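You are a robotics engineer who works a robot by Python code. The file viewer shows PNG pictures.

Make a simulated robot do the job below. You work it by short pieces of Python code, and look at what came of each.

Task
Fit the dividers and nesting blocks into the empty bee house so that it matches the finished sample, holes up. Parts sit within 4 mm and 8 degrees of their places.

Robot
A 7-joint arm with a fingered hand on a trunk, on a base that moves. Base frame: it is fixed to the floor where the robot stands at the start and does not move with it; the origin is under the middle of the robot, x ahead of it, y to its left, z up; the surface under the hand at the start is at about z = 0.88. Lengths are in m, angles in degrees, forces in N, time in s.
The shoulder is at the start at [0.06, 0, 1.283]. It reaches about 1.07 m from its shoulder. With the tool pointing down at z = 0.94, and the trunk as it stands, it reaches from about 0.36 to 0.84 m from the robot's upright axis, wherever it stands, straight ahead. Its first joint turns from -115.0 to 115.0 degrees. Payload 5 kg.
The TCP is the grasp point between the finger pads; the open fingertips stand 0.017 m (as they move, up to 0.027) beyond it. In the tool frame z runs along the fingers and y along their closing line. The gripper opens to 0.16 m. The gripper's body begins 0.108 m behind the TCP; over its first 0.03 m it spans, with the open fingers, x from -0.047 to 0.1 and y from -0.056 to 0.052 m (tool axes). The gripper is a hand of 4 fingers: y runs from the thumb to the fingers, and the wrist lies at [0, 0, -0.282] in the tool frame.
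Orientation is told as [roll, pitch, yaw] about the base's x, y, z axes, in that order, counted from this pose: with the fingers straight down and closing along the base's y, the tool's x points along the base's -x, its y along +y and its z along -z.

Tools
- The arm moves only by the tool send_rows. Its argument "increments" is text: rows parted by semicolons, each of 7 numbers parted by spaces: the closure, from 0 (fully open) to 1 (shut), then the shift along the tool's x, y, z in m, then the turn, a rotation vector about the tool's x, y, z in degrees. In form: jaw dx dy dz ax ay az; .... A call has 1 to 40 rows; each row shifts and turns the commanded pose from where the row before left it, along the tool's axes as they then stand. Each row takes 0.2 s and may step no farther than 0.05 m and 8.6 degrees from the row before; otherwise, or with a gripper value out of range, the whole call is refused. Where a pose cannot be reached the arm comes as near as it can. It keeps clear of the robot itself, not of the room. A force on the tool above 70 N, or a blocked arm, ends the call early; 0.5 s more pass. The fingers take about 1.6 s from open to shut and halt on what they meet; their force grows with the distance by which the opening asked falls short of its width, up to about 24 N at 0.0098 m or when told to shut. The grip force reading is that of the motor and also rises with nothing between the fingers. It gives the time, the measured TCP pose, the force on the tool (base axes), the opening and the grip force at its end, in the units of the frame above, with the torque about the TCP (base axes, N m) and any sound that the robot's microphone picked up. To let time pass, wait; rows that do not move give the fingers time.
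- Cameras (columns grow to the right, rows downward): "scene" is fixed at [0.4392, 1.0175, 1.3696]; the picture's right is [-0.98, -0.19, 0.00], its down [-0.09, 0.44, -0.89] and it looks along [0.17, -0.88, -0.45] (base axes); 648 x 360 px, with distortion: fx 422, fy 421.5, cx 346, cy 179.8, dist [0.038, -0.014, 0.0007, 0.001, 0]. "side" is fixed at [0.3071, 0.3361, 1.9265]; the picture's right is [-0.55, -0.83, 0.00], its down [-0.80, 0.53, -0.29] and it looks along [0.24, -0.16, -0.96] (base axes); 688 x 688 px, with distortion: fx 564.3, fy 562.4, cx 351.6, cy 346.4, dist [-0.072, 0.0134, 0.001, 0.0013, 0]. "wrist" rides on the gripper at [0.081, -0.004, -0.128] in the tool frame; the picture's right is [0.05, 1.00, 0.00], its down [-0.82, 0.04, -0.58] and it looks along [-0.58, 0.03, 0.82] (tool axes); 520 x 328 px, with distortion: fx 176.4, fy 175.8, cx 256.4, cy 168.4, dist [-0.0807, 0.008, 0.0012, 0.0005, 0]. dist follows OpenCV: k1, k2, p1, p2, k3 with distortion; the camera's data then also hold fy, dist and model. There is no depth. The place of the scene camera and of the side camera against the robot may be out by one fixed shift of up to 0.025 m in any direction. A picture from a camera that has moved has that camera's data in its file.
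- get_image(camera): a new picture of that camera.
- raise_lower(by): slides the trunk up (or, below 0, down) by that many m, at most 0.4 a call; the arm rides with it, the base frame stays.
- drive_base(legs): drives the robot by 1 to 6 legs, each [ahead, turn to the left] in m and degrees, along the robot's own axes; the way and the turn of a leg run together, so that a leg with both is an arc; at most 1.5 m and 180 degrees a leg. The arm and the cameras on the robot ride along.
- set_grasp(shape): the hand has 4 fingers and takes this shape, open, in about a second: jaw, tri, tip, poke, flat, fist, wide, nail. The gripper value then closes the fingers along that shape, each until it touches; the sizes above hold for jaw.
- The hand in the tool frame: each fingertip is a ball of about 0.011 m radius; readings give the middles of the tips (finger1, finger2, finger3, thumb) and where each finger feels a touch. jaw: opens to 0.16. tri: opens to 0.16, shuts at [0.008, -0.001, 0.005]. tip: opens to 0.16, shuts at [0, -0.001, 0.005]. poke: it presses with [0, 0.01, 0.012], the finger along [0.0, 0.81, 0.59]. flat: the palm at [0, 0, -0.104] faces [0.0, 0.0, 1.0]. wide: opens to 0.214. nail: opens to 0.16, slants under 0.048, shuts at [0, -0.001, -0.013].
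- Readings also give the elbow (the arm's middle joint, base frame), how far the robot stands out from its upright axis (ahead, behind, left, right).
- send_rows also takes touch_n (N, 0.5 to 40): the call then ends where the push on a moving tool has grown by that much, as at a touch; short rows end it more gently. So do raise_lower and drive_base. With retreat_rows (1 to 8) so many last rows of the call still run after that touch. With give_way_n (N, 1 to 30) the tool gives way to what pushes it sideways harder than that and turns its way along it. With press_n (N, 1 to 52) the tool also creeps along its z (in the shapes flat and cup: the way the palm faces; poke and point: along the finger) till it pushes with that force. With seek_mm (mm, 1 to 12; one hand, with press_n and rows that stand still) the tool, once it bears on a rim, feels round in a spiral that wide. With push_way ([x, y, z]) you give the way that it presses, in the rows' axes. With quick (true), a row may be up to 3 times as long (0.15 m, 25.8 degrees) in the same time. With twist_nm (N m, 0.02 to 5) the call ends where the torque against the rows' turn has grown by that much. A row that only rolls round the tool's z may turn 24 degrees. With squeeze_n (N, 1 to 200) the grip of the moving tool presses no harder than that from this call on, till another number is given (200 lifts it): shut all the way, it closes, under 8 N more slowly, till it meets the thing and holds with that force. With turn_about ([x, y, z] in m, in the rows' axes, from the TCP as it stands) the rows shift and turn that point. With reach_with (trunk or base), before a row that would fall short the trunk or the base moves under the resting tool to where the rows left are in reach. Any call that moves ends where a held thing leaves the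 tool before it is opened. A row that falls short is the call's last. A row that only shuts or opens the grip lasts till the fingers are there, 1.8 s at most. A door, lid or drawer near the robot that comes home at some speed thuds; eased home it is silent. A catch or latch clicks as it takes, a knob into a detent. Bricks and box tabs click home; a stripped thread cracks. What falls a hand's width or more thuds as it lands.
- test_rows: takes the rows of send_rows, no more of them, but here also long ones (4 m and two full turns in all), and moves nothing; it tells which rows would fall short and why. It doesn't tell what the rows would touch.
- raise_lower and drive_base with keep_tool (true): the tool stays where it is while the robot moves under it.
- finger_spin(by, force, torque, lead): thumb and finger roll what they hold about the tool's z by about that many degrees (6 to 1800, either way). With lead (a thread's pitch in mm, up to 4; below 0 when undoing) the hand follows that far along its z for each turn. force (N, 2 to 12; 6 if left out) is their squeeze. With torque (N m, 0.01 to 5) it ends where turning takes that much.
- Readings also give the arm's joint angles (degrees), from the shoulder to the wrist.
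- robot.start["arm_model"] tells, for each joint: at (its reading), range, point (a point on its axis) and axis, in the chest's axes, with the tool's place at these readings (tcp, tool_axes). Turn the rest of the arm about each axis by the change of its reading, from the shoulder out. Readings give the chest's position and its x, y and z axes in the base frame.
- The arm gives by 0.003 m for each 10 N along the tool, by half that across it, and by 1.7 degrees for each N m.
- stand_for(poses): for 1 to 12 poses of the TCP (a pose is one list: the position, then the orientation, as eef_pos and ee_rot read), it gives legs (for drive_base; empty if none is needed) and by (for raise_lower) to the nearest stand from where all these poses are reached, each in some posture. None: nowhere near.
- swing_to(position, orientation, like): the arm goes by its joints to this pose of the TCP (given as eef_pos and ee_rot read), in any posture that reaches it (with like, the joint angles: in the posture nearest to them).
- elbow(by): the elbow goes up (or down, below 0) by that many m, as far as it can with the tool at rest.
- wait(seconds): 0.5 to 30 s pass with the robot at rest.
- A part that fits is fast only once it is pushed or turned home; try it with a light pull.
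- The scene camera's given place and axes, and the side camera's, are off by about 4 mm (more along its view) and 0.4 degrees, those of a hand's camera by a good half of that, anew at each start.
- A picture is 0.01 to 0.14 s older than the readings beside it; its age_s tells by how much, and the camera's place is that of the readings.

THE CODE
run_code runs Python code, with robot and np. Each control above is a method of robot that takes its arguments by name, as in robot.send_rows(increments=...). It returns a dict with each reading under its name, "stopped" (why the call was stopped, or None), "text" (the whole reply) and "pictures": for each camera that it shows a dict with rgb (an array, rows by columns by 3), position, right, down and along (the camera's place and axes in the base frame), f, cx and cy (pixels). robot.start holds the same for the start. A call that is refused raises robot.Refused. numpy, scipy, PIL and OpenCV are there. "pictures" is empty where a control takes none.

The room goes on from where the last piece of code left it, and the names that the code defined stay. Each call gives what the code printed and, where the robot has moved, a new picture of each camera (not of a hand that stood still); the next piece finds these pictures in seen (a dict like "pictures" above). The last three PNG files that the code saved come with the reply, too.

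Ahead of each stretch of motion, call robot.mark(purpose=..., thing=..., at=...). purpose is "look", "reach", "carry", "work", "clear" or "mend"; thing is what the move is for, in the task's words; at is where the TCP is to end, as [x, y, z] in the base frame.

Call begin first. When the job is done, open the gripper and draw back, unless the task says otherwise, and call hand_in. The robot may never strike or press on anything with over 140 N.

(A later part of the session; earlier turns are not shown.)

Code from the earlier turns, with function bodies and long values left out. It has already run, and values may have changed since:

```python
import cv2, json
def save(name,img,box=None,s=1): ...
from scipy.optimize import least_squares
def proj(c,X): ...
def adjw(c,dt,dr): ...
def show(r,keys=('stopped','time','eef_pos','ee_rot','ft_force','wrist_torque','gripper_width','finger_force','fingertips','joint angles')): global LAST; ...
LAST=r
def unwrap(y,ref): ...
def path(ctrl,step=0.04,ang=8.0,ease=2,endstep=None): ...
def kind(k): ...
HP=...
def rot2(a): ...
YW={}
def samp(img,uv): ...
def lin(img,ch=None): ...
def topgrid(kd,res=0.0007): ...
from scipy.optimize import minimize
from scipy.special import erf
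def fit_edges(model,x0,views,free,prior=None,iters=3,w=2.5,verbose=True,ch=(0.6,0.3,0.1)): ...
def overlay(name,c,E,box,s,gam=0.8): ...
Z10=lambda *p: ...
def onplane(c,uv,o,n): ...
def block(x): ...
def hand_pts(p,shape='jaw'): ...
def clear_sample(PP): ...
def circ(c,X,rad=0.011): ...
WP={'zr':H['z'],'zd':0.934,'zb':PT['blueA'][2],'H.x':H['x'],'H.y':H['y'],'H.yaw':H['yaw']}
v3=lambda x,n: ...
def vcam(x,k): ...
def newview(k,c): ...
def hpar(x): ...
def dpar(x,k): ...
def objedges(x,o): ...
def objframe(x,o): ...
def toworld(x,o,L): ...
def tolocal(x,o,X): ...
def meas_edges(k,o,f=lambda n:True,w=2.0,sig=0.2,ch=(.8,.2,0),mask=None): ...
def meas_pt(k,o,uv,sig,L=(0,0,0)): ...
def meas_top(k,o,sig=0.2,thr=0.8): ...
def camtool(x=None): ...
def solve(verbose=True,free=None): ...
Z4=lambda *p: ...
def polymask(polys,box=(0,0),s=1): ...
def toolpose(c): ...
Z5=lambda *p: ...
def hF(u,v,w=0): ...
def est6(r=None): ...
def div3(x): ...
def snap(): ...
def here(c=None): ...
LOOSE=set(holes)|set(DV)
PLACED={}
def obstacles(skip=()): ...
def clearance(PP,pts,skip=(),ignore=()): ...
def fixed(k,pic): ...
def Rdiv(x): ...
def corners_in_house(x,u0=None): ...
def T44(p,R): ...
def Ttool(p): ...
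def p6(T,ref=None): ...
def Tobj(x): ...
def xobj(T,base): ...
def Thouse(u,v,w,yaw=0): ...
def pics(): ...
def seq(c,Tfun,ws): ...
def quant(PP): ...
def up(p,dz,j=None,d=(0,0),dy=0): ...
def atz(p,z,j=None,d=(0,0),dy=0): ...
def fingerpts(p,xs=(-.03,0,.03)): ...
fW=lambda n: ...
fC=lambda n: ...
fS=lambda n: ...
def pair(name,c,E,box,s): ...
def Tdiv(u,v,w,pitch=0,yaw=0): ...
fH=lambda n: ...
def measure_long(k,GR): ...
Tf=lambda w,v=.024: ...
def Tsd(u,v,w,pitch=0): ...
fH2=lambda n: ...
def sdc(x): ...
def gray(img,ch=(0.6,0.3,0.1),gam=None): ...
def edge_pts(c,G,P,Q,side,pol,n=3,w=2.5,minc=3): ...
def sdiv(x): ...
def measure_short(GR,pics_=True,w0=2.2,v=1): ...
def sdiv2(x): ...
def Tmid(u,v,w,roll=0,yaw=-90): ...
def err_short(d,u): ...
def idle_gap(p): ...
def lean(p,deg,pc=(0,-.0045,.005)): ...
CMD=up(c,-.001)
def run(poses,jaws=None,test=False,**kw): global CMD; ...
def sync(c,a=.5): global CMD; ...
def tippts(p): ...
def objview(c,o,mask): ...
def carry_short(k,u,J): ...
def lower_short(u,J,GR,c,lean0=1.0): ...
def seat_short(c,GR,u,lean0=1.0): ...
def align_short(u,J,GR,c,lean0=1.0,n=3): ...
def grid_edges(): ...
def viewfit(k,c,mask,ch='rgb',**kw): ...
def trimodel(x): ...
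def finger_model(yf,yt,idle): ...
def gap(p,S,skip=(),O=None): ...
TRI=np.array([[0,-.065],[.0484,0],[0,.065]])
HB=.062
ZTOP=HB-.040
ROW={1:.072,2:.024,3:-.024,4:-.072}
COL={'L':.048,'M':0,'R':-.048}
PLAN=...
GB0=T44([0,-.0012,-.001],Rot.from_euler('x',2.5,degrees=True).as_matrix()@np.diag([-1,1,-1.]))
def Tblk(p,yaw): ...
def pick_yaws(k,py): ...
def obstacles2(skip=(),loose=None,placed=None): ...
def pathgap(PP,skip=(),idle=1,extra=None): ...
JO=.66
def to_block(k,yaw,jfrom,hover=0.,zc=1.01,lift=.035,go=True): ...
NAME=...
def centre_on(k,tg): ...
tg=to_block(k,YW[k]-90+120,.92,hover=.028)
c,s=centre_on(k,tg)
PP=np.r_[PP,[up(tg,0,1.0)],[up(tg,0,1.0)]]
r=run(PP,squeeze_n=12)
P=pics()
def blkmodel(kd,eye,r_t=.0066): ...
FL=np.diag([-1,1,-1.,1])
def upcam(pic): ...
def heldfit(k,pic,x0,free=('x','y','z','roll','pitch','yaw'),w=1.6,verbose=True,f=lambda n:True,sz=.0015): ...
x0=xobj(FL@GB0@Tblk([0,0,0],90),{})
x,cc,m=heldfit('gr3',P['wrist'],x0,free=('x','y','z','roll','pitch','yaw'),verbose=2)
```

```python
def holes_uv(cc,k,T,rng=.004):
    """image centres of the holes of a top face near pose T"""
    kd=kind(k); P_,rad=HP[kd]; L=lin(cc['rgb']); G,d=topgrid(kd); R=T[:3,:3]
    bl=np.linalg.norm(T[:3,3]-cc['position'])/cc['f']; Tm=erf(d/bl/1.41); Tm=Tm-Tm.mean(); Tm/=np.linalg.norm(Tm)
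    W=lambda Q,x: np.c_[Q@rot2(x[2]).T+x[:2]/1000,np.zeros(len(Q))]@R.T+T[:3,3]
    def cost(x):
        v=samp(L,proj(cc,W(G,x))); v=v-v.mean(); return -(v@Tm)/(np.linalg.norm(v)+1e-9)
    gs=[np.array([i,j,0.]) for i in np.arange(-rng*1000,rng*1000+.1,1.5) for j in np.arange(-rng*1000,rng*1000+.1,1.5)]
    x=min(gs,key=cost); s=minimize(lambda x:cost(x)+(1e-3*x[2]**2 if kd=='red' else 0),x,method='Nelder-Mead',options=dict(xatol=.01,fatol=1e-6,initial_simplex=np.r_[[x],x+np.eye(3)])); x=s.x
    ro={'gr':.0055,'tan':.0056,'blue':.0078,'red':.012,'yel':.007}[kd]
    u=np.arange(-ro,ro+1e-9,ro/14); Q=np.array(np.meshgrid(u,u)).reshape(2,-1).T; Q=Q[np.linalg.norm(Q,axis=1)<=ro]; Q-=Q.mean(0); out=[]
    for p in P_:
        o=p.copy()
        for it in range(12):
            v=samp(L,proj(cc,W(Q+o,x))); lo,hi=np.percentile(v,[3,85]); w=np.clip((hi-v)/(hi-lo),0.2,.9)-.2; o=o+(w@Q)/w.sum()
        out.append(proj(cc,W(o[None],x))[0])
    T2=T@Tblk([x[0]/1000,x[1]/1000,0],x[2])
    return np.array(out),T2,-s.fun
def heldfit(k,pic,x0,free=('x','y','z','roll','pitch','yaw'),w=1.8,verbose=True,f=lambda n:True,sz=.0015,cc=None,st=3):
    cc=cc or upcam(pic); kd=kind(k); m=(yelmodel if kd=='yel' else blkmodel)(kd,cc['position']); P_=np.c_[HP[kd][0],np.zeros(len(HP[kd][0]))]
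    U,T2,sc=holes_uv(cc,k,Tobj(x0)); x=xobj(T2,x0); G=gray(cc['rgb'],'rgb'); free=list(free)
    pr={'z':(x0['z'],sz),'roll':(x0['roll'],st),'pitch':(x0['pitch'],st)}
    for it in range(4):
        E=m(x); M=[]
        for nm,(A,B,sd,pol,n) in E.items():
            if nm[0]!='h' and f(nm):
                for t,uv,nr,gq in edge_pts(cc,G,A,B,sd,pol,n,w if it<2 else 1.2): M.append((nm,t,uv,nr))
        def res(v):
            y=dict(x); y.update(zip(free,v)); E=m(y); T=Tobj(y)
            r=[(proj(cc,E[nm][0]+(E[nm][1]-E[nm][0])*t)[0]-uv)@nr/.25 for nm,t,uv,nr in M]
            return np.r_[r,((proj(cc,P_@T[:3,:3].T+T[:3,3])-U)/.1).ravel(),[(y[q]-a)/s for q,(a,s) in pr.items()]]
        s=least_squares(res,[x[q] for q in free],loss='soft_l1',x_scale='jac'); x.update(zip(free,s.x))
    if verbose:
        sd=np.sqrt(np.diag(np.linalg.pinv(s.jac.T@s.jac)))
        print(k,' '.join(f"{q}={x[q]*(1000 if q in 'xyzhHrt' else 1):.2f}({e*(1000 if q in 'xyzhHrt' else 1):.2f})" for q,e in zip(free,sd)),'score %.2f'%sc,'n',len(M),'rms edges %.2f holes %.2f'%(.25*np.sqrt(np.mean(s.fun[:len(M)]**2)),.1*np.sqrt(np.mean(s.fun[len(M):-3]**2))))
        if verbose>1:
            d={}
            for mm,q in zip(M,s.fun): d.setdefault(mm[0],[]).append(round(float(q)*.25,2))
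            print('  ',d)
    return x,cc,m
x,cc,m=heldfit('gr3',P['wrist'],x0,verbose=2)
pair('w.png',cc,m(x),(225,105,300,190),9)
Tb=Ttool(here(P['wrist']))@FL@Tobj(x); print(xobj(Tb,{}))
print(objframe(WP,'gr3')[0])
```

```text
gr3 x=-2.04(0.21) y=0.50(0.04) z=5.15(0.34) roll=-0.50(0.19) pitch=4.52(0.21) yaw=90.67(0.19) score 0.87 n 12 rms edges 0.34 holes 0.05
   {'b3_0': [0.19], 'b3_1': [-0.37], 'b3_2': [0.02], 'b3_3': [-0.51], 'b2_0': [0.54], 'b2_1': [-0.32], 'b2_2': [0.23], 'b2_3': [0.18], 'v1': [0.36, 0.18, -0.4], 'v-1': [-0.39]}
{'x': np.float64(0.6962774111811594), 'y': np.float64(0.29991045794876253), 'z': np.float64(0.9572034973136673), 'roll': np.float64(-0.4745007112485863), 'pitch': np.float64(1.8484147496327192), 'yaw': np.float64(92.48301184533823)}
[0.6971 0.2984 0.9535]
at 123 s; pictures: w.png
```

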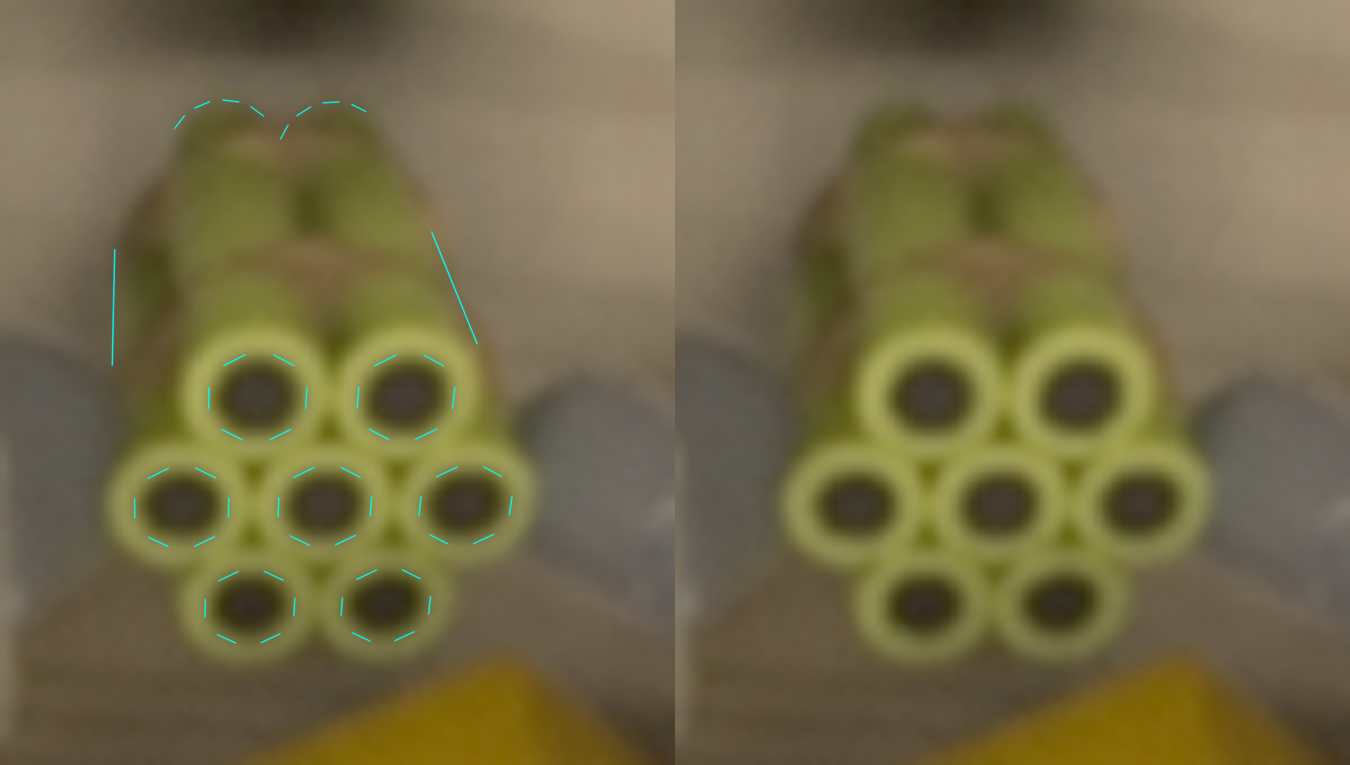

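```python
def nomyaw(k,xh): return 90*round(xh['yaw']/90)
def cellpose(k,xh,w,du=0,dv=0):
    """tool pose that holds the block upright over its cell with its top at height w over the rim"""
    _,row,col,py=[p for p in PLAN if p[0]==k][0]; u,v=(UY,0) if k=='yel' else (ROW[row],COL[col])
    return p6(Thouse(u+du,v+dv,w,py+nomyaw(k,xh))@np.linalg.inv(FL@Tobj(xh)),py+WP['H.yaw'])
def heldpts(xh,k):
    T=FL@Tobj(xh); Q=np.array([[a,b,w,1] for a in(-.018,0,.018) for b in(-.018,0,.018) for w in(-HB+.003,-.04)]); return np.c_[(Q@T.T)[:,:3],np.full(len(Q),.003)]
def carry(k,xh,hover=.004,zc=1.032,go=True,c=None,first=.06):
    c=CMD.copy() if c is None else c; tg=cellpose(k,xh,HB+hover); dv=tg[:2]-c[:2]; L=np.linalg.norm(dv); dv/=L; dy=tg[5]-c[5]
    a=atz(c,zc+.008,1,dv*min(.02,L*.15),dy*.06); b=atz(tg,zc+.006,1,-dv*min(.025,L*.2),-dy*.06)
    PP=path([up(c,0,1),up(c,first,1),a,b,up(tg,.022,1),up(tg,0,1)],step=.035,ang=7.5); PP=np.r_[PP,PP[-1:],PP[-1:]]
    LOOSE.discard(k); Q=PP.copy(); Q[:,6]=.75
    print(k,'rows',len(PP)-1,'fingers',pathgap(Q[1:],idle=0),'with block',pathgap(Q[2:-5],idle=0,extra=heldpts(xh,k)),'target',tg.round(4))
    if go:
        robot.mark(purpose='carry',thing=NAME[kind(k)],at=list(cellpose(k,xh,ZTOP)[:3])); r=run(PP); show(r,('stopped','eef_pos','ee_rot','gripper_width','finger_force','joint angles'))
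    return PP
xh=dict(x,pitch=3.8,z=.004,x=-.0015)
PP=carry('gr3',xh,go=False); print(PP[:,:6].round(3)); print(run(PP,test=True)['text'])
```

```text
gr3 rows 13 fingers (np.float64(26.8), 'house', 0.0) with block (np.float64(19.7), 'roof', 0.3) target [ 0.4874  0.2279  1.001   3.7939  0.5457 -4.0156]
[[ 0.698  0.299  0.951  2.441 -0.001  1.746]
 [ 0.698  0.299  0.963  2.441 -0.001  1.744]
 [ 0.697  0.299  0.986  2.441 -0.001  1.727]
 [ 0.691  0.297  1.02   2.441 -0.001  1.623]
 [ 0.664  0.288  1.036  2.585  0.058  0.908]
 [ 0.631  0.277  1.039  2.831  0.157 -0.054]
 [ 0.598  0.266  1.039  3.092  0.262 -1.039]
 [ 0.565  0.254  1.038  3.353  0.368 -2.024]
 [ 0.533  0.243  1.037  3.6    0.468 -2.982]
 [ 0.5    0.232  1.031  3.793  0.545 -3.827]
 [ 0.488  0.228  1.012  3.794  0.546 -4.001]
 [ 0.487  0.228  1.001  3.794  0.546 -4.016]
 [ 0.487  0.228  1.001  3.794  0.546 -4.016]
 [ 0.487  0.228  1.001  3.794  0.546 -4.016]]
13 every row is in reach
fingertips at the last pose, as now bent (base frame): [[0.465, 0.336, 1.01], [0.489, 0.256, 0.996], [0.525, 0.332, 1.008], [0.485, 0.198, 0.994]]
every row is in reach
fingertips at the last pose, as now bent (base frame): [[0.465, 0.336, 1.01], [0.489, 0.256, 0.996], [0.525, 0.332, 1.008], [0.485, 0.198, 0.994]]
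at 123 s; pictures: scene, wrist, side
```

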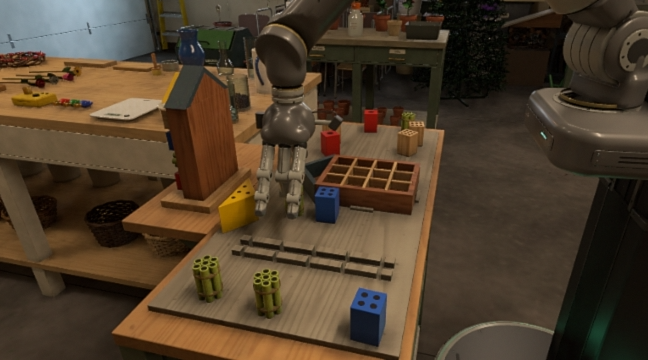

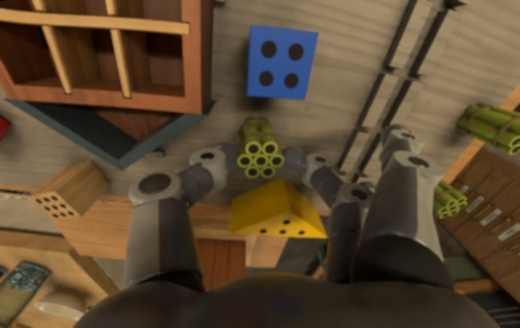

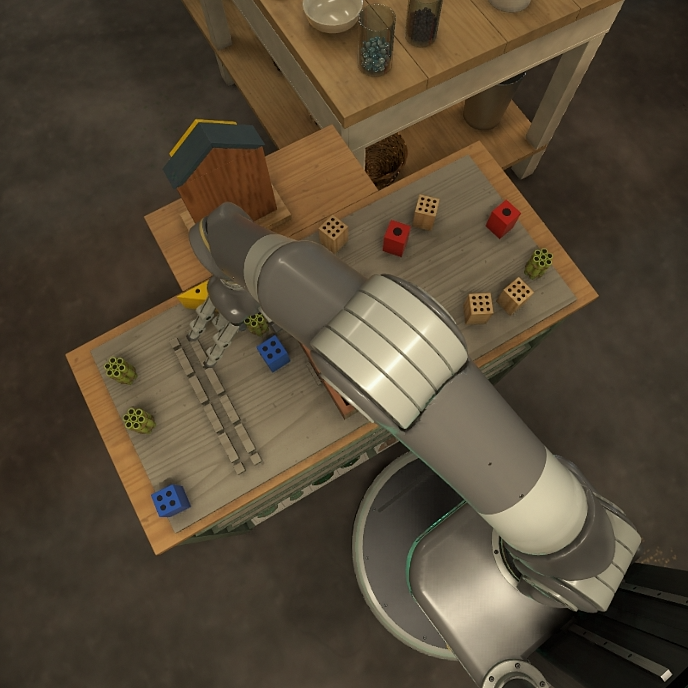

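```python
PP=carry('gr3',xh,hover=.005)
P=pics(); save('w.png',P['wrist']['rgb'],(0,0,520,328),2.5); save('c.png',P['scene']['rgb'],(330,110,450,230),7)
x,cc,m=heldfit('gr3',P['wrist'],xh,verbose=2,f=lambda n:n[0]!='v')
pair('w2.png',cc,m(x),(205,95,305,190),7)
```

```text
gr3 rows 13 fingers (np.float64(26.8), 'house', 0.0) with block (np.float64(19.7), 'roof', 0.3) target [ 0.4874  0.2279  1.002   3.7939  0.5457 -4.0156]
stopped=None | eef_pos=[0.4868, 0.2269, 1.0034] | ee_rot=[3.9, 0.4, -3.6] | gripper_width=0.035 | finger_force=12.1 | joint angles=[-20.7, 12.5, -14.7, 135.3, 3.1, 38.1, -98.0]
gr3 x=-2.07(0.23) y=0.59(0.04) z=5.39(0.36) roll=-0.52(0.17) pitch=3.52(0.22) yaw=90.96(0.21) score 0.74 n 8 rms edges 0.14 holes 0.09
   {'b3_0': [0.25], 'b3_1': [-0.15], 'b3_2': [-0.0], 'b3_3': [0.05], 'b2_0': [-0.1], 'b2_1': [0.15], 'b2_2': [0.05], 'b2_3': [-0.2]}
at 126 s; pictures: scene, wrist, side, w.png, c.png, w2.png
```

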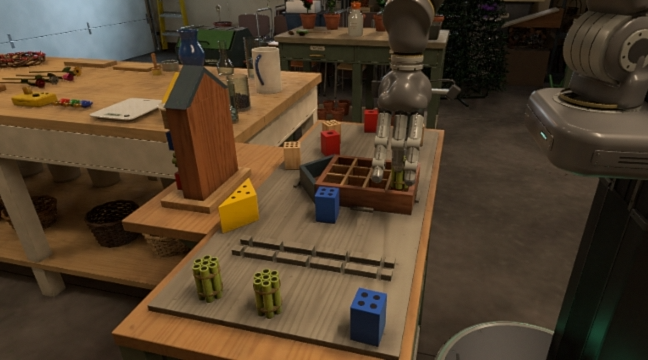

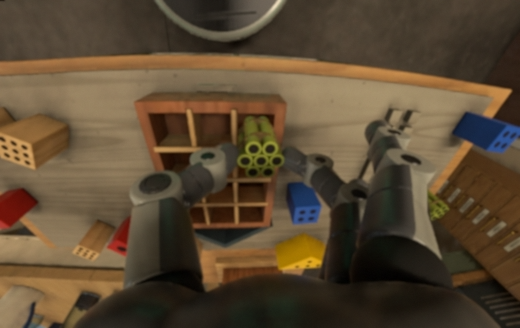

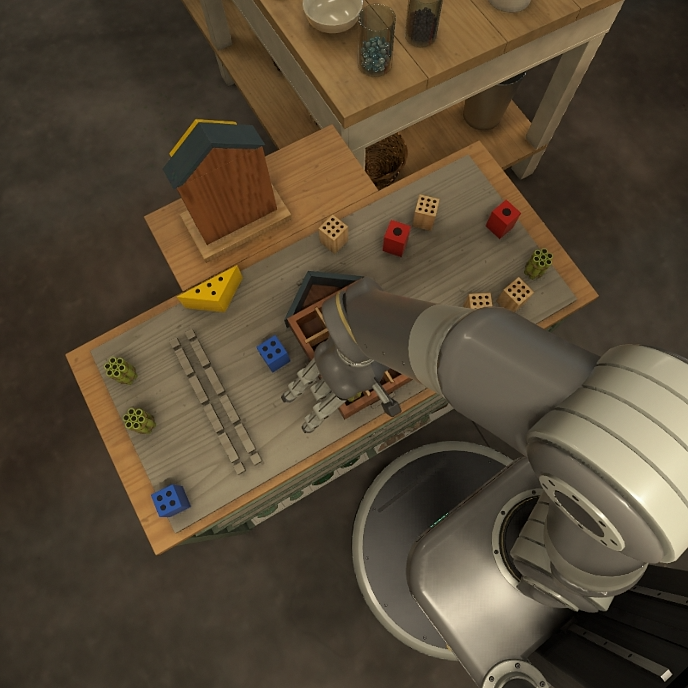

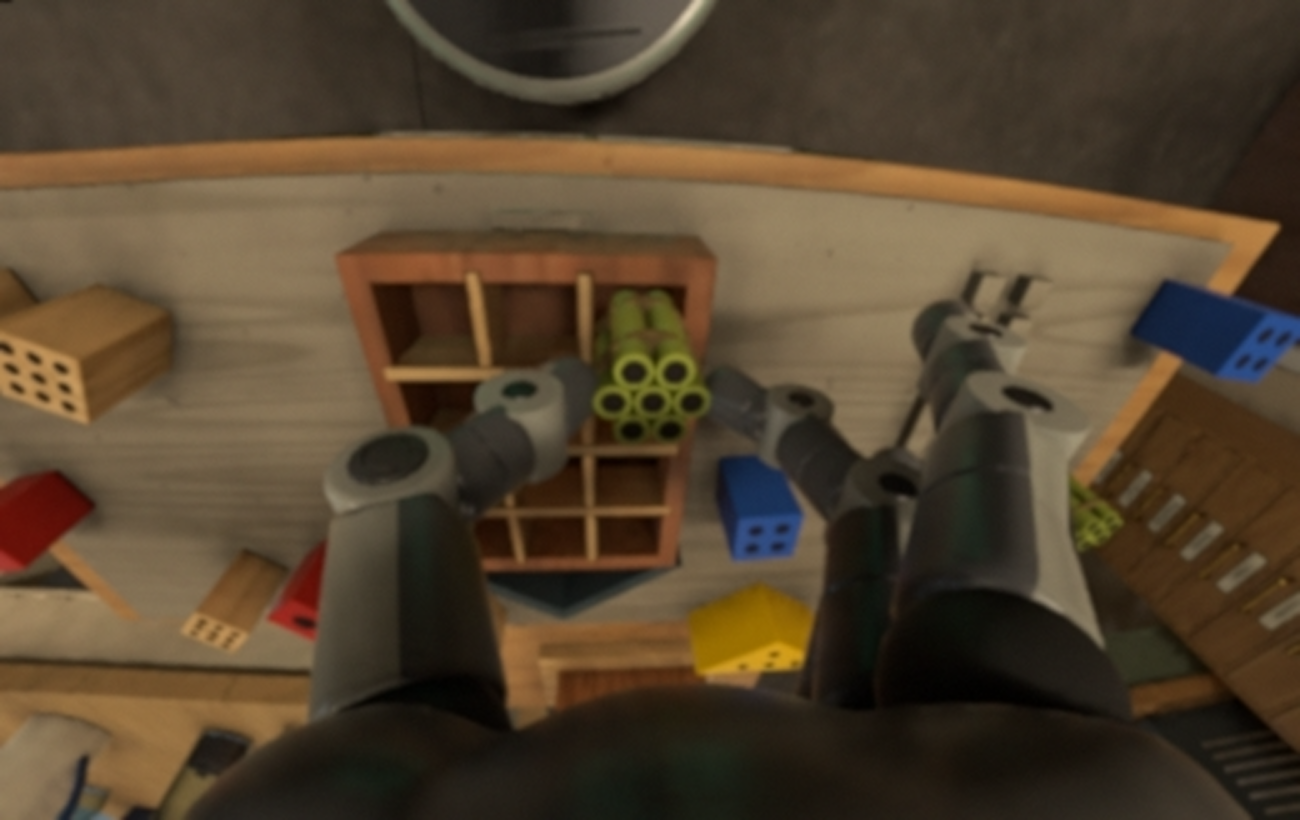

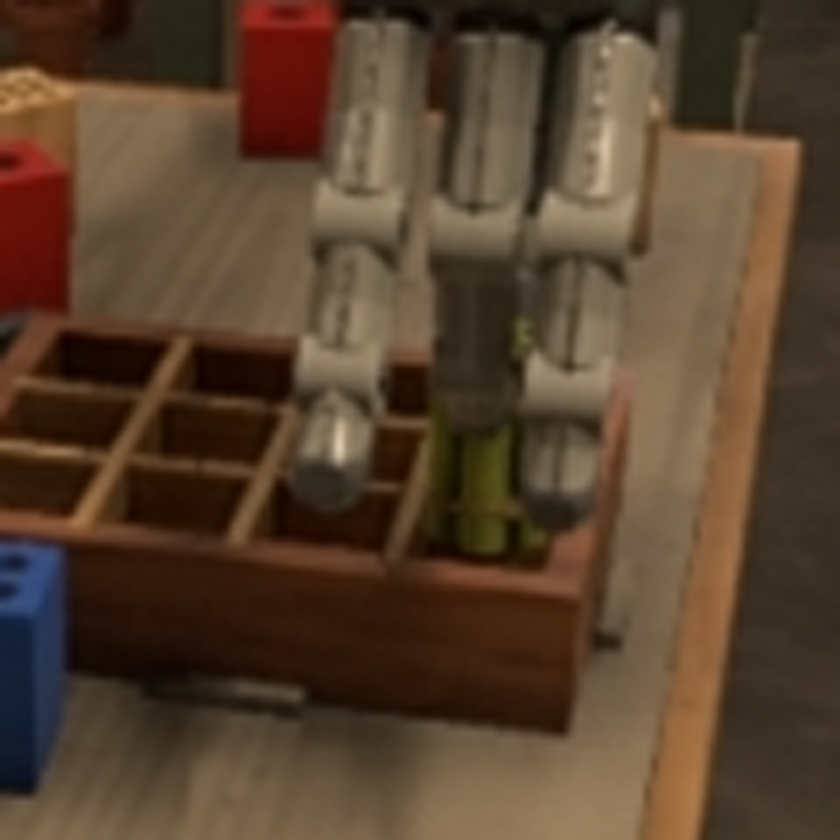

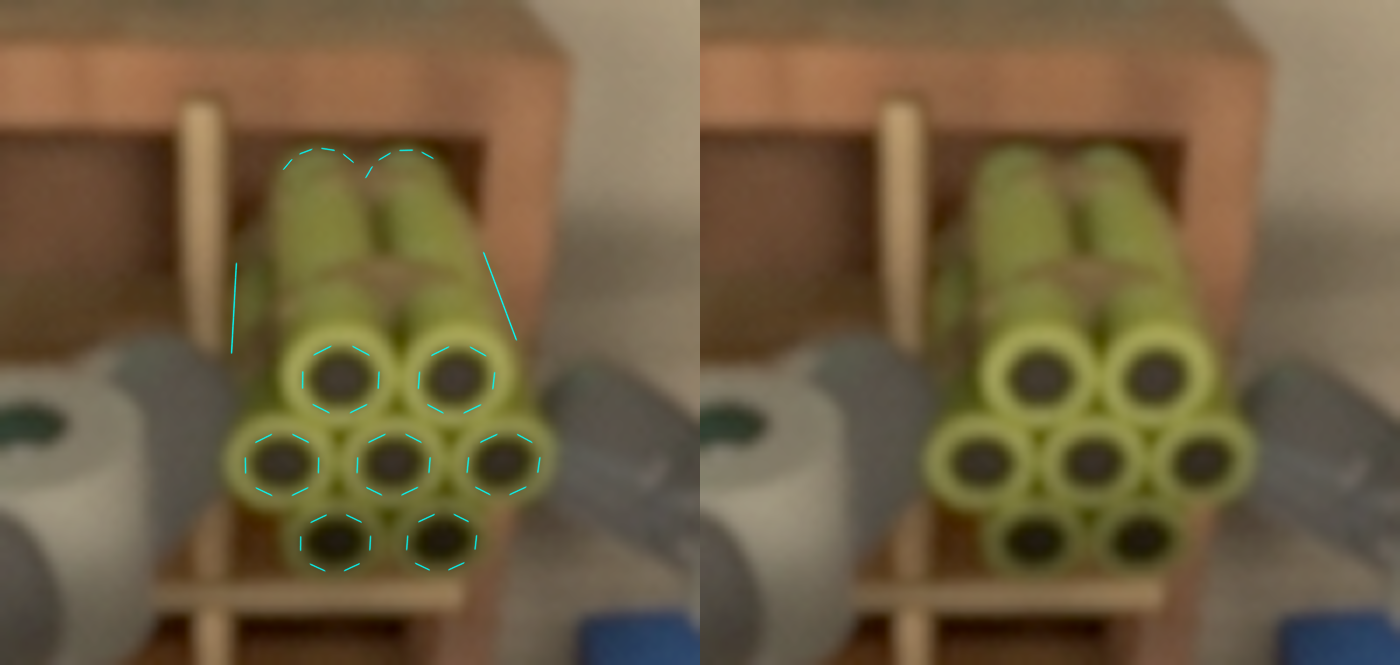

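```python
mB=polymask([[(310,820),(310,700),(330,520),(322,470),(350,435),(440,425),(472,405),(480,378),(540,365),(560,355),(595,365),(598,410),(575,465),(520,500),(470,520),(505,680),(505,820)],
 [(700,372),(725,365),(770,388),(810,380),(835,405),(862,455),(895,445),(920,400),(908,325),(930,298),(965,298),(1025,340),(1025,372),(1090,420),(1080,480),(1105,640),(1300,820),(800,820),(802,690),(828,525),(762,460),(705,418)],
 [(0,820),(180,820),(300,718),(500,690),(800,690),(1300,700),(1300,820)]],(0,0),2.5)
def corners(kd,w0,w1):
    if kd=='yel': Q=np.array(TRI)
    elif kd=='gr': Q=np.array([p+.0068*np.array([np.cos(a),np.sin(a)]) for p in HP['gr'][0][1:] for a in np.arange(12)*np.pi/6])
    else: Q=np.array([[a,b] for a in(-.02,.02) for b in(-.02,.02)])
    return np.array([[*q[:2],w] for q in Q for w in(w0,w1)])
def hullmask(m,cam,X):
    if ((X-cam['position'])@cam['along']).min()<.02: return
    cv2.fillConvexPoly(m,cv2.convexHull(np.round(proj(cam,X)).astype(np.int32)),1)
PY={}
def blockmask(pic,k=None,x=None,fm=None,dil=3):
    m=np.zeros((328,520),np.uint8); w=adjw(pic,v3(WP,'Mt'),v3(WP,'Mr'))
    if k: T=Tobj(x); hullmask(m,upcam(pic),corners(kind(k),0,-HB)@T[:3,:3].T+T[:3,3])
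    for q,p in PLACED.items():
        T=Tblk(p,WP['H.yaw']+(90 if kind(q)=='gr' else 0)); hullmask(m,w,corners(kind(q),0,-ZTOP+.002)@T[:3,:3].T+T[:3,3])
    for q in LOOSE:
        if q in YW and q!='yel': T=Tblk(objframe(WP,q)[0],YW[q]); hullmask(m,w,corners(kind(q),0,-.016)@T[:3,:3].T+T[:3,3])
    return (cv2.dilate(m,np.ones((dil,dil),np.uint8))>0)|(mB if fm is None else fm)
def over(k,x,pic,tag='',box=(110,60,400,260),s=3.5,fm=None):
    """the held block against its cell, from one wrist picture; returns the tool pose in the world model"""
    mk=blockmask(pic,k,x,fm); cam=viewfit(k,pic,mk); c=toolpose(cam); c[5]=unwrap(c[5],CMD[5])
    _,row,col,py=[p for p in PLAN if p[0]==k][0]; u,v=(UY,0) if k=='yel' else (ROW[row],COL[col])
    T=np.linalg.inv(Thouse(u,v,0))@Ttool(c)@FL@Tobj(x); b=T@[0,0,-HB,1]
    yw=np.degrees(np.arctan2(T[1,0],T[0,0]))-py-nomyaw(k,x); yw=(yw+180)%360-180
    print('%s foot (u,v,w) %s top %s yaw %.2f'%(tag,(b[:3]*1000).round(1),(T[:3,3]*1000).round(1),yw))
    E=grid_edges(); Tw=Ttool(c)@FL@Tobj(x); m=(yelmodel if k=='yel' else blkmodel)(kind(k),cam['position']); E.update({'B'+n:e for n,e in m(xobj(Tw,x)).items()})
    cam2=dict(cam); im=cam['rgb'].copy(); im[mk]=(im[mk]*.7).astype(np.uint8); cam2['rgb']=im; overlay('ov.png',cam2,E,box,s)
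    return c,b[:3],T
print(TRI)
c,b,T=over('gr3',x,P['wrist']); print(c,CMD,cellpose('gr3',x,HB+.003))
```

```text
[[ 0.     -0.065 ]
 [ 0.0484  0.    ]
 [ 0.      0.065 ]]
gr3 dt [-0.5  1.7 -0.3] dr [ 0.05  0.01 -0.08] n 48 rms 0.24
 foot (u,v,w) [-2.2  0.9  6.5] top [-2.4  0.6 68.5] yaw 0.58
[ 0.4856  0.2286  1.0021  3.8278  0.4362 -3.7243] [ 0.4874  0.2279  1.002   3.7939  0.5457 -4.0156] [ 0.4879  0.2278  0.9986  3.5087  0.5781 -4.3103]
at 126 s; pictures: ov.png
```

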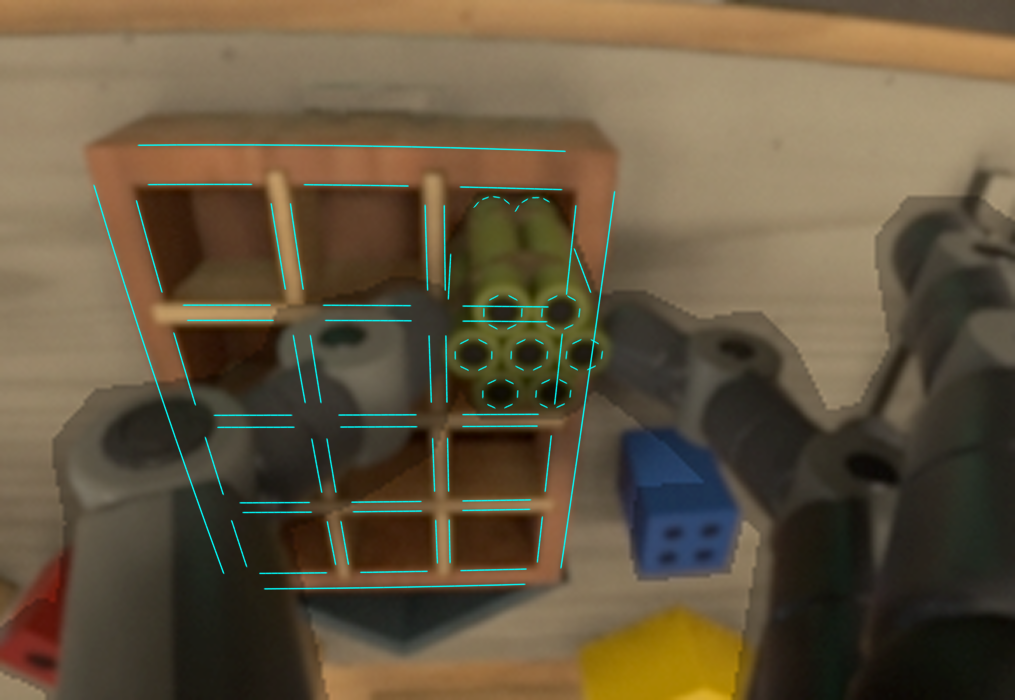

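```python
def lower(k,x,c,w0,du=0,dv=0,wend=ZTOP,tn=3,w1=None,du2=None,dv2=None):
    """from pose c (foot at w0 over the rim): centre, enter slowly, go on down"""
    du2=du if du2 is None else du2; dv2=dv if dv2 is None else dv2
    ws=[max(w0-.0015,.003),max(w0-.003,.0025),.001,-.0005,-.002,-.005] if w1 is None else []
    last=(ws[-1] if ws else w0)+HB; n=max(1,int(np.ceil((last-wend)/.005)))
    PP=[up(c,0,1)]+[up(cellpose(k,x,HB+w,du,dv),0,1) for w in ws]
    for i in range(1,n+1): t=i/n; PP.append(up(cellpose(k,x,last+(wend-last)*t,du+(du2-du)*t,dv+(dv2-dv)*t),0,1))
    r=run(np.array(PP),touch_n=tn); show(r,('stopped','eef_pos','ee_rot','ft_force','wrist_torque','gripper_width')); return r
def check(k,x,tag='',**kw):
    pic=snap(); x,cc,m=heldfit(k,pic,x,f=(lambda n:n[0]!='v') if kind(k)=='gr' else (lambda n:True),**kw); c,b,T=over(k,x,pic,tag); return x,c,b
def checkin(k,x,tag=''):
    """as check, with the foot hidden in the cell: only the top is fitted"""
    pic=snap(); x,cc,m=heldfit(k,pic,x,free=('x','y','z','yaw'),f=lambda n:n[0]=='t',sz=.0007); c,b,T=over(k,x,pic,tag); return x,c,b
xh=dict(x,z=x['z']-.001,x=x['x']+.0005)
r=lower('gr3',xh,c,.0055,du=-.0003,du2=-.0015,wend=ZTOP+.0005)
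x,c,b=checkin('gr3',x)
P=pics(); save('c.png',P['scene']['rgb'],(330,110,450,230),7)
```

```text
stopped=stopped in row 13: the force on the tool changed by as much as was asked; the commanded pose now lies on the row's line, as far along as the tool got | eef_pos=[0.4889, 0.227, 0.9592] | ee_rot=[3.8, 0.3, -4.0] | ft_force=[0.1, -0.6, 1.6] | wrist_torque=[0.04, 0.01, -0.01] | gripper_width=0.035
numpy/_core/fromnumeric.py:3860: RuntimeWarning: Mean of empty slice.
  return _methods._mean(a, axis=axis, dtype=dtype,
numpy/_core/_methods.py:144: RuntimeWarning: invalid value encountered in scalar divide
  ret = ret.dtype.type(ret / rcount)
gr3 x=-2.05(0.25) y=0.60(0.04) z=5.54(0.38) yaw=90.98(0.21) score 0.68 n 0 rms edges nan holes 0.11
gr3 dt [-0.4  1.1 -0.2] dr [ 0.07 -0.02 -0.09] n 45 rms 0.25
 foot (u,v,w) [ -0.7   0.5 -37. ] top [-1.   0.1 25. ] yaw 0.10
at 129 s; pictures: scene, wrist, side, ov.png, c.png
```

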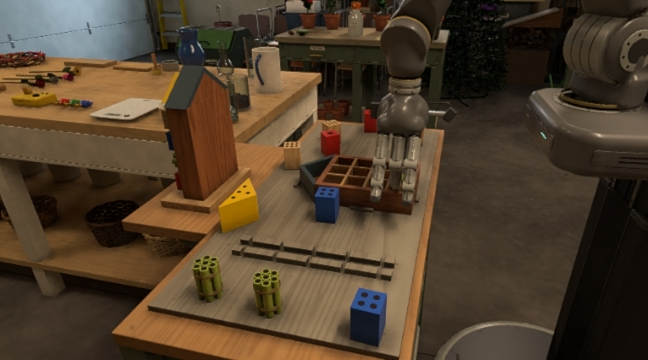

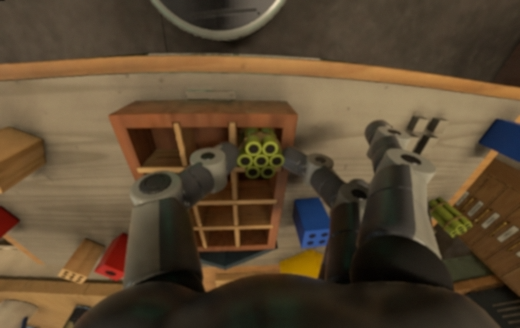

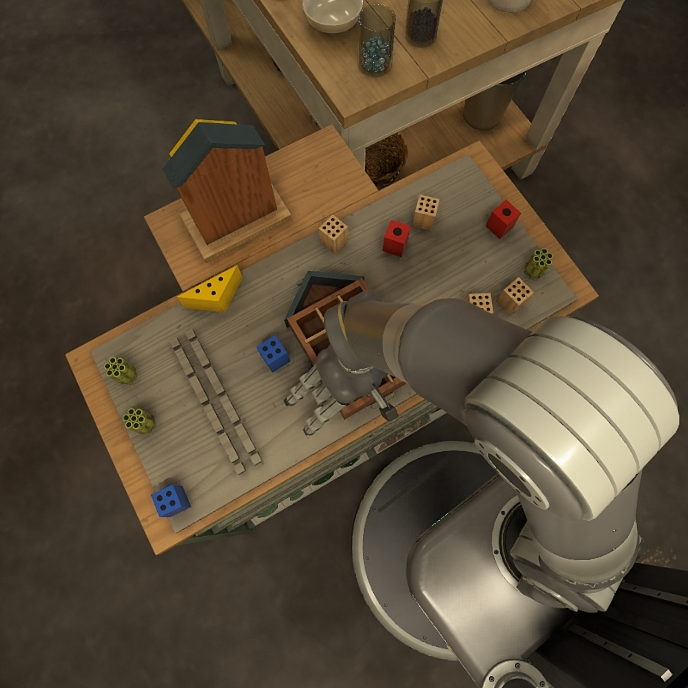

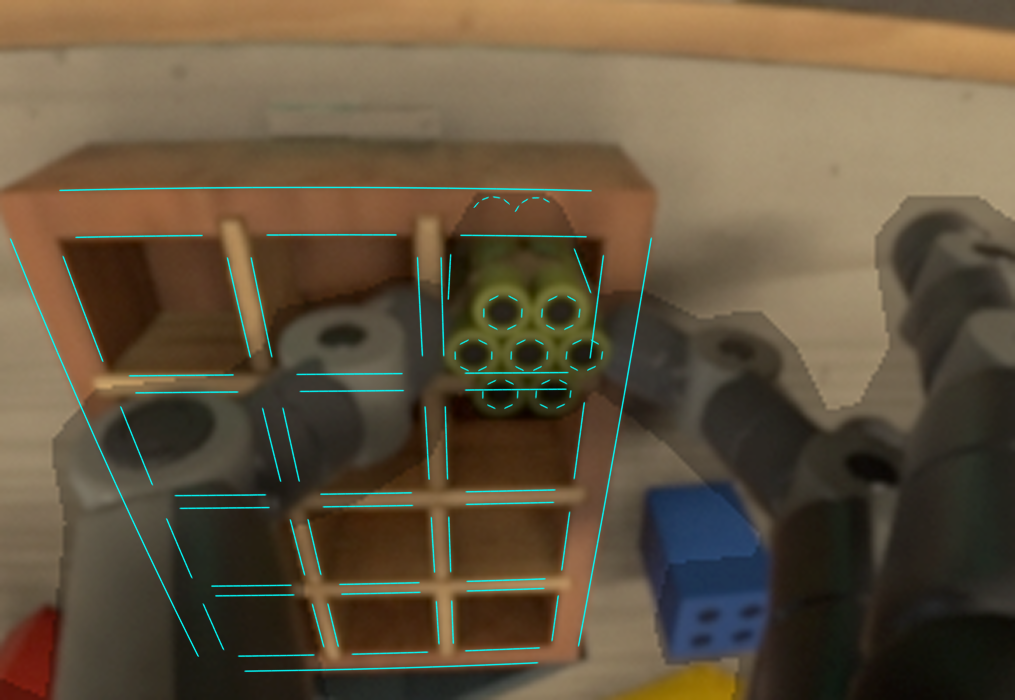

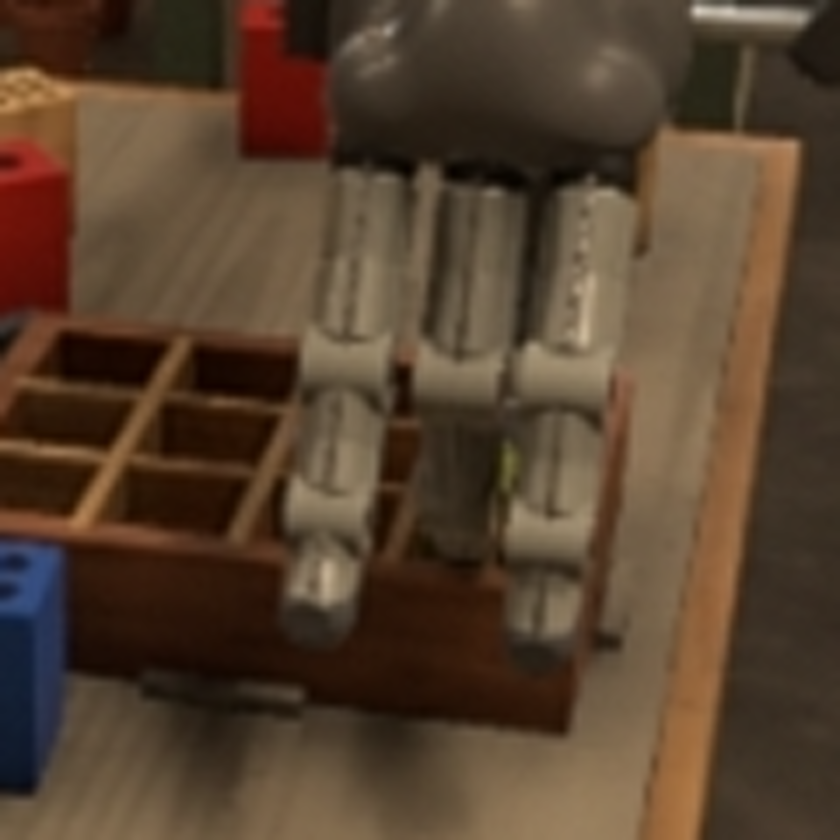

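```python
import warnings; warnings.filterwarnings('ignore')
print(LAST['touch'] if 'touch' in LAST else LAST['text'])
CMD=c.copy()
GB0=np.linalg.inv(FL)@Tobj(dict(x=0,y=0.0,z=0.0003,roll=3.0,pitch=0,yaw=0)) if False else GB0
Gt=Tobj(dict(x=0,y=0.0003,z=0.0003,roll=-3.0,pitch=0,yaw=0)); print(xobj(FL@GB0,{})); GB0=FL@Gt; print(GB0)
def release(k,j=JO):
    _,row,col,py=[p for p in PLAN if p[0]==k][0]; u,v=(UY,0) if k=='yel' else (ROW[row],COL[col])
    robot.mark(purpose='clear',thing=NAME[kind(k)],at=list(CMD[:3]+[0,0,.03]))
    r=run(np.array([up(CMD,0,1),up(CMD,0,j)])); PLACED[k]=hF(u,v,ZTOP); show(r,('stopped','eef_pos','gripper_width','ft_force'))
UY=.1064
print(pick_yaws('blueB',0))
PLACED['gr3']=hF(ROW[4],COL['L'],ZTOP)
tg=to_block('blueB',[y for y in pick_yaws('blueB',0) if abs(y)<20][0],JO,hover=.025,go=False); print(tg)
```

```text
[None, [0.0, 0.0204, 0.0049], None, [-0.0009, -0.0181, 0.0056]]
{'x': np.float64(0.0), 'y': np.float64(-0.0012), 'z': np.float64(0.001), 'roll': np.float64(-2.5), 'pitch': np.float64(0.0), 'yaw': np.float64(0.0)}
[[-1.      0.      0.      0.    ]
 [ 0.      0.9986  0.0523  0.0003]
 [ 0.      0.0523 -0.9986 -0.0003]
 [ 0.      0.      0.      1.    ]]
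[np.float64(-269.4999999999994), np.float64(-179.49999999999935), np.float64(-89.49999999999935), np.float64(0.5000000000006466)]
blueB rows 8 gap (np.float64(19.2), 'gr3', 0.0) to the block itself (np.float64(19.2), 'gr3', 0.0)
[0.6245 0.3057 0.9531 3.     0.     0.5   ]
at 129 s; pictures: none, as the robot has not moved
```

```python
GB0=FL@Tobj(dict(x=0,y=-0.0008,z=0.0003,roll=-3.0,pitch=0,yaw=0))
release('gr3')
k='blueB'; tg=to_block(k,0.5,JO,hover=.025,zc=.995,lift=.028)
c,s=centre_on(k,tg); print(c,CMD,tg)
P=pics(); save('c.png',P['scene']['rgb'],(290,110,450,240),6)
```

```text
stopped=None | eef_pos=[0.4889, 0.227, 0.9589] | gripper_width=0.0536 | ft_force=[0.4, -0.1, 0.2]
blueB rows 7 gap (np.float64(17.9), 'gr3', 0.0) to the block itself (np.float64(17.9), 'gr3', 0.0)
stopped=None | eef_pos=[0.6256, 0.3003, 0.9771] | ee_rot=[2.6, 0.4, 0.4] | gripper_width=0.0536 | joint angles=[-24.2, 32.0, -13.6, 108.7, 2.8, 47.4, -99.0]
top seen off by [ 1.9 -0.3] 0.4 0.91
[0.6234 0.3028 0.9772 2.6958 0.4834 0.2408] [0.6245 0.3068 0.9782 3.     0.     0.5   ] [0.6245 0.3068 0.9532 3.     0.     0.5   ]
at 133 s; pictures: scene, wrist, side, c.png
```

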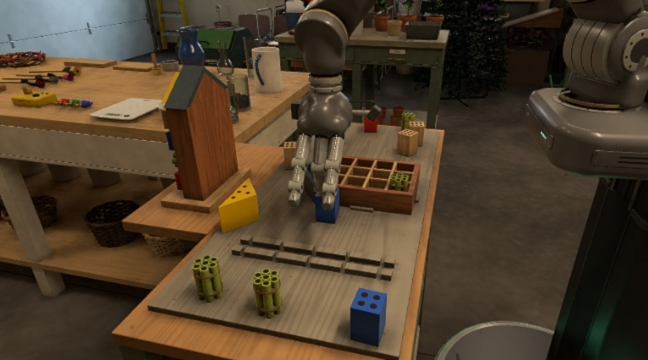

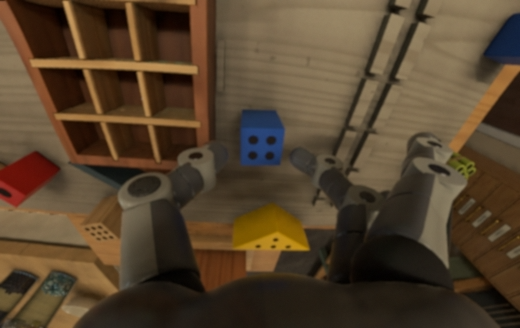

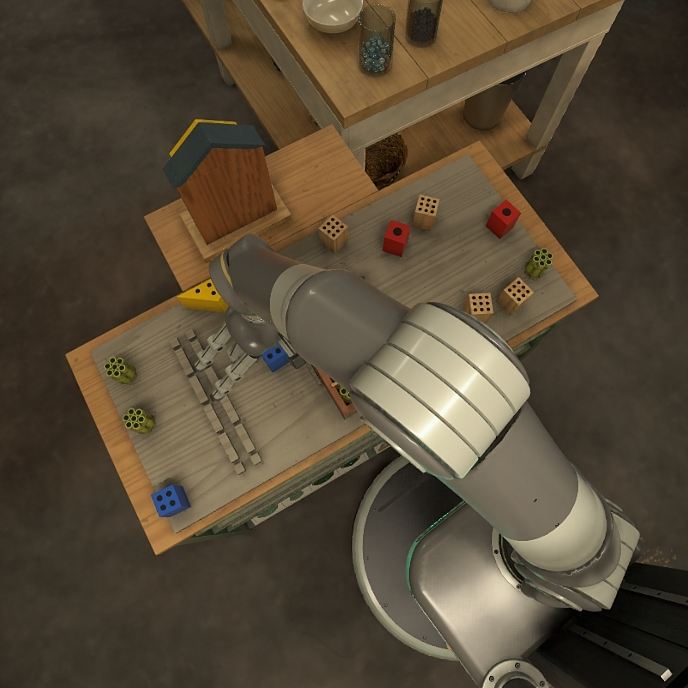

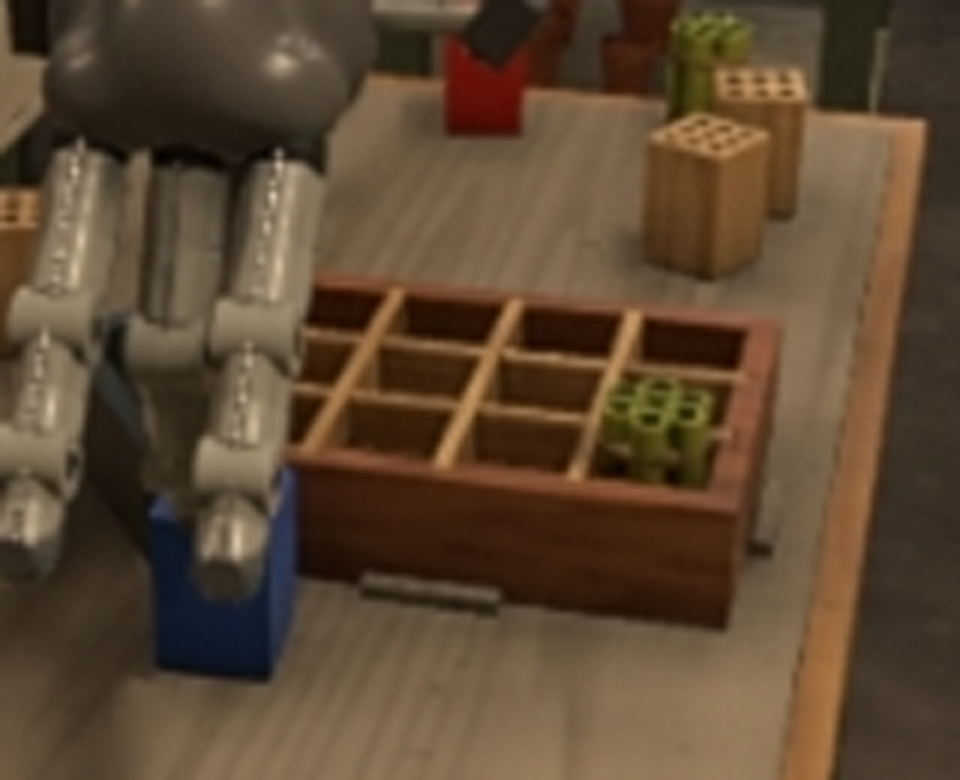

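```python
def grasp(k,c,tg,a=.75,jfrom=JO,sq=12):
    global CMD
    c0=CMD+a*(c-CMD); c0[2]=CMD[2]+.4*(c[2]-CMD[2]); c0[3:]=CMD[3:]; CMD=c0
    PP=path([up(c0,0,jfrom),up(tg,.016,jfrom),up(tg,0,jfrom)],step=.015,ease=1); PP=np.r_[PP,[up(tg,0,1.0)],[up(tg,0,1.0)]]
    r=run(PP,squeeze_n=sq); show(r,('stopped','eef_pos','ee_rot','ft_force','gripper_width','finger_force','touch'))
    pic=snap(); yw=(YW[k]-tg[5]); per=60 if kind(k)=='gr' else 360 if k=='yel' else 90
    yw=min([y for y in (0,90,180,-90)],key=lambda y:abs((yw-y+per/2)%per-per/2)+1e-3*abs(y))
    x0=xobj(FL@GB0@Tblk([0,0,.002],yw),{})
    x,cc,m=heldfit(k,pic,x0,verbose=2,f=(lambda n:n[0]!='v') if kind(k)=='gr' else (lambda n:True)); pair('w.png',cc,m(x),(215,95,305,195) if k!='yel' else (170,60,350,260),7 if k!='yel' else 3.5); return x
x=grasp(k,c,tg); print(here(),CMD)
```

```text
stopped=None | eef_pos=[0.6261, 0.3069, 0.9521] | ee_rot=[2.6, 0.3, 0.4] | ft_force=[0.5, 0.4, 0.0] | gripper_width=0.0361 | finger_force=11.9 | touch=[None, [0.0005, 0.0202, 0.0054], None, [0.0, -0.0194, 0.0048]]
blueB x=-1.43(0.21) y=-0.18(0.05) z=5.67(0.38) roll=-2.99(0.27) pitch=-1.38(0.16) yaw=0.57(0.24) score 0.76 n 29 rms edges 0.31 holes 0.38
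   {'t0': [-0.45, -0.7, -0.75, -0.75], 't1': [-0.15, -0.3, -0.15, -0.1], 't2': [0.35, 0.25, 0.15, 0.35], 'bot': [0.04, -0.11, -0.11, -0.06, -0.06], 'v1': [-0.0, 0.0, 0.3, 0.21], 'v-1': [0.1, 0.14, 0.14, 0.29], 't3': [-0.05, -0.2, -0.25, -0.1]}
[0.625  0.3051 0.9518 2.7198 0.1955 0.3815] [0.6245 0.3068 0.9532 3.     0.     0.5   ]
at 135 s; pictures: scene, wrist, side, w.png
```

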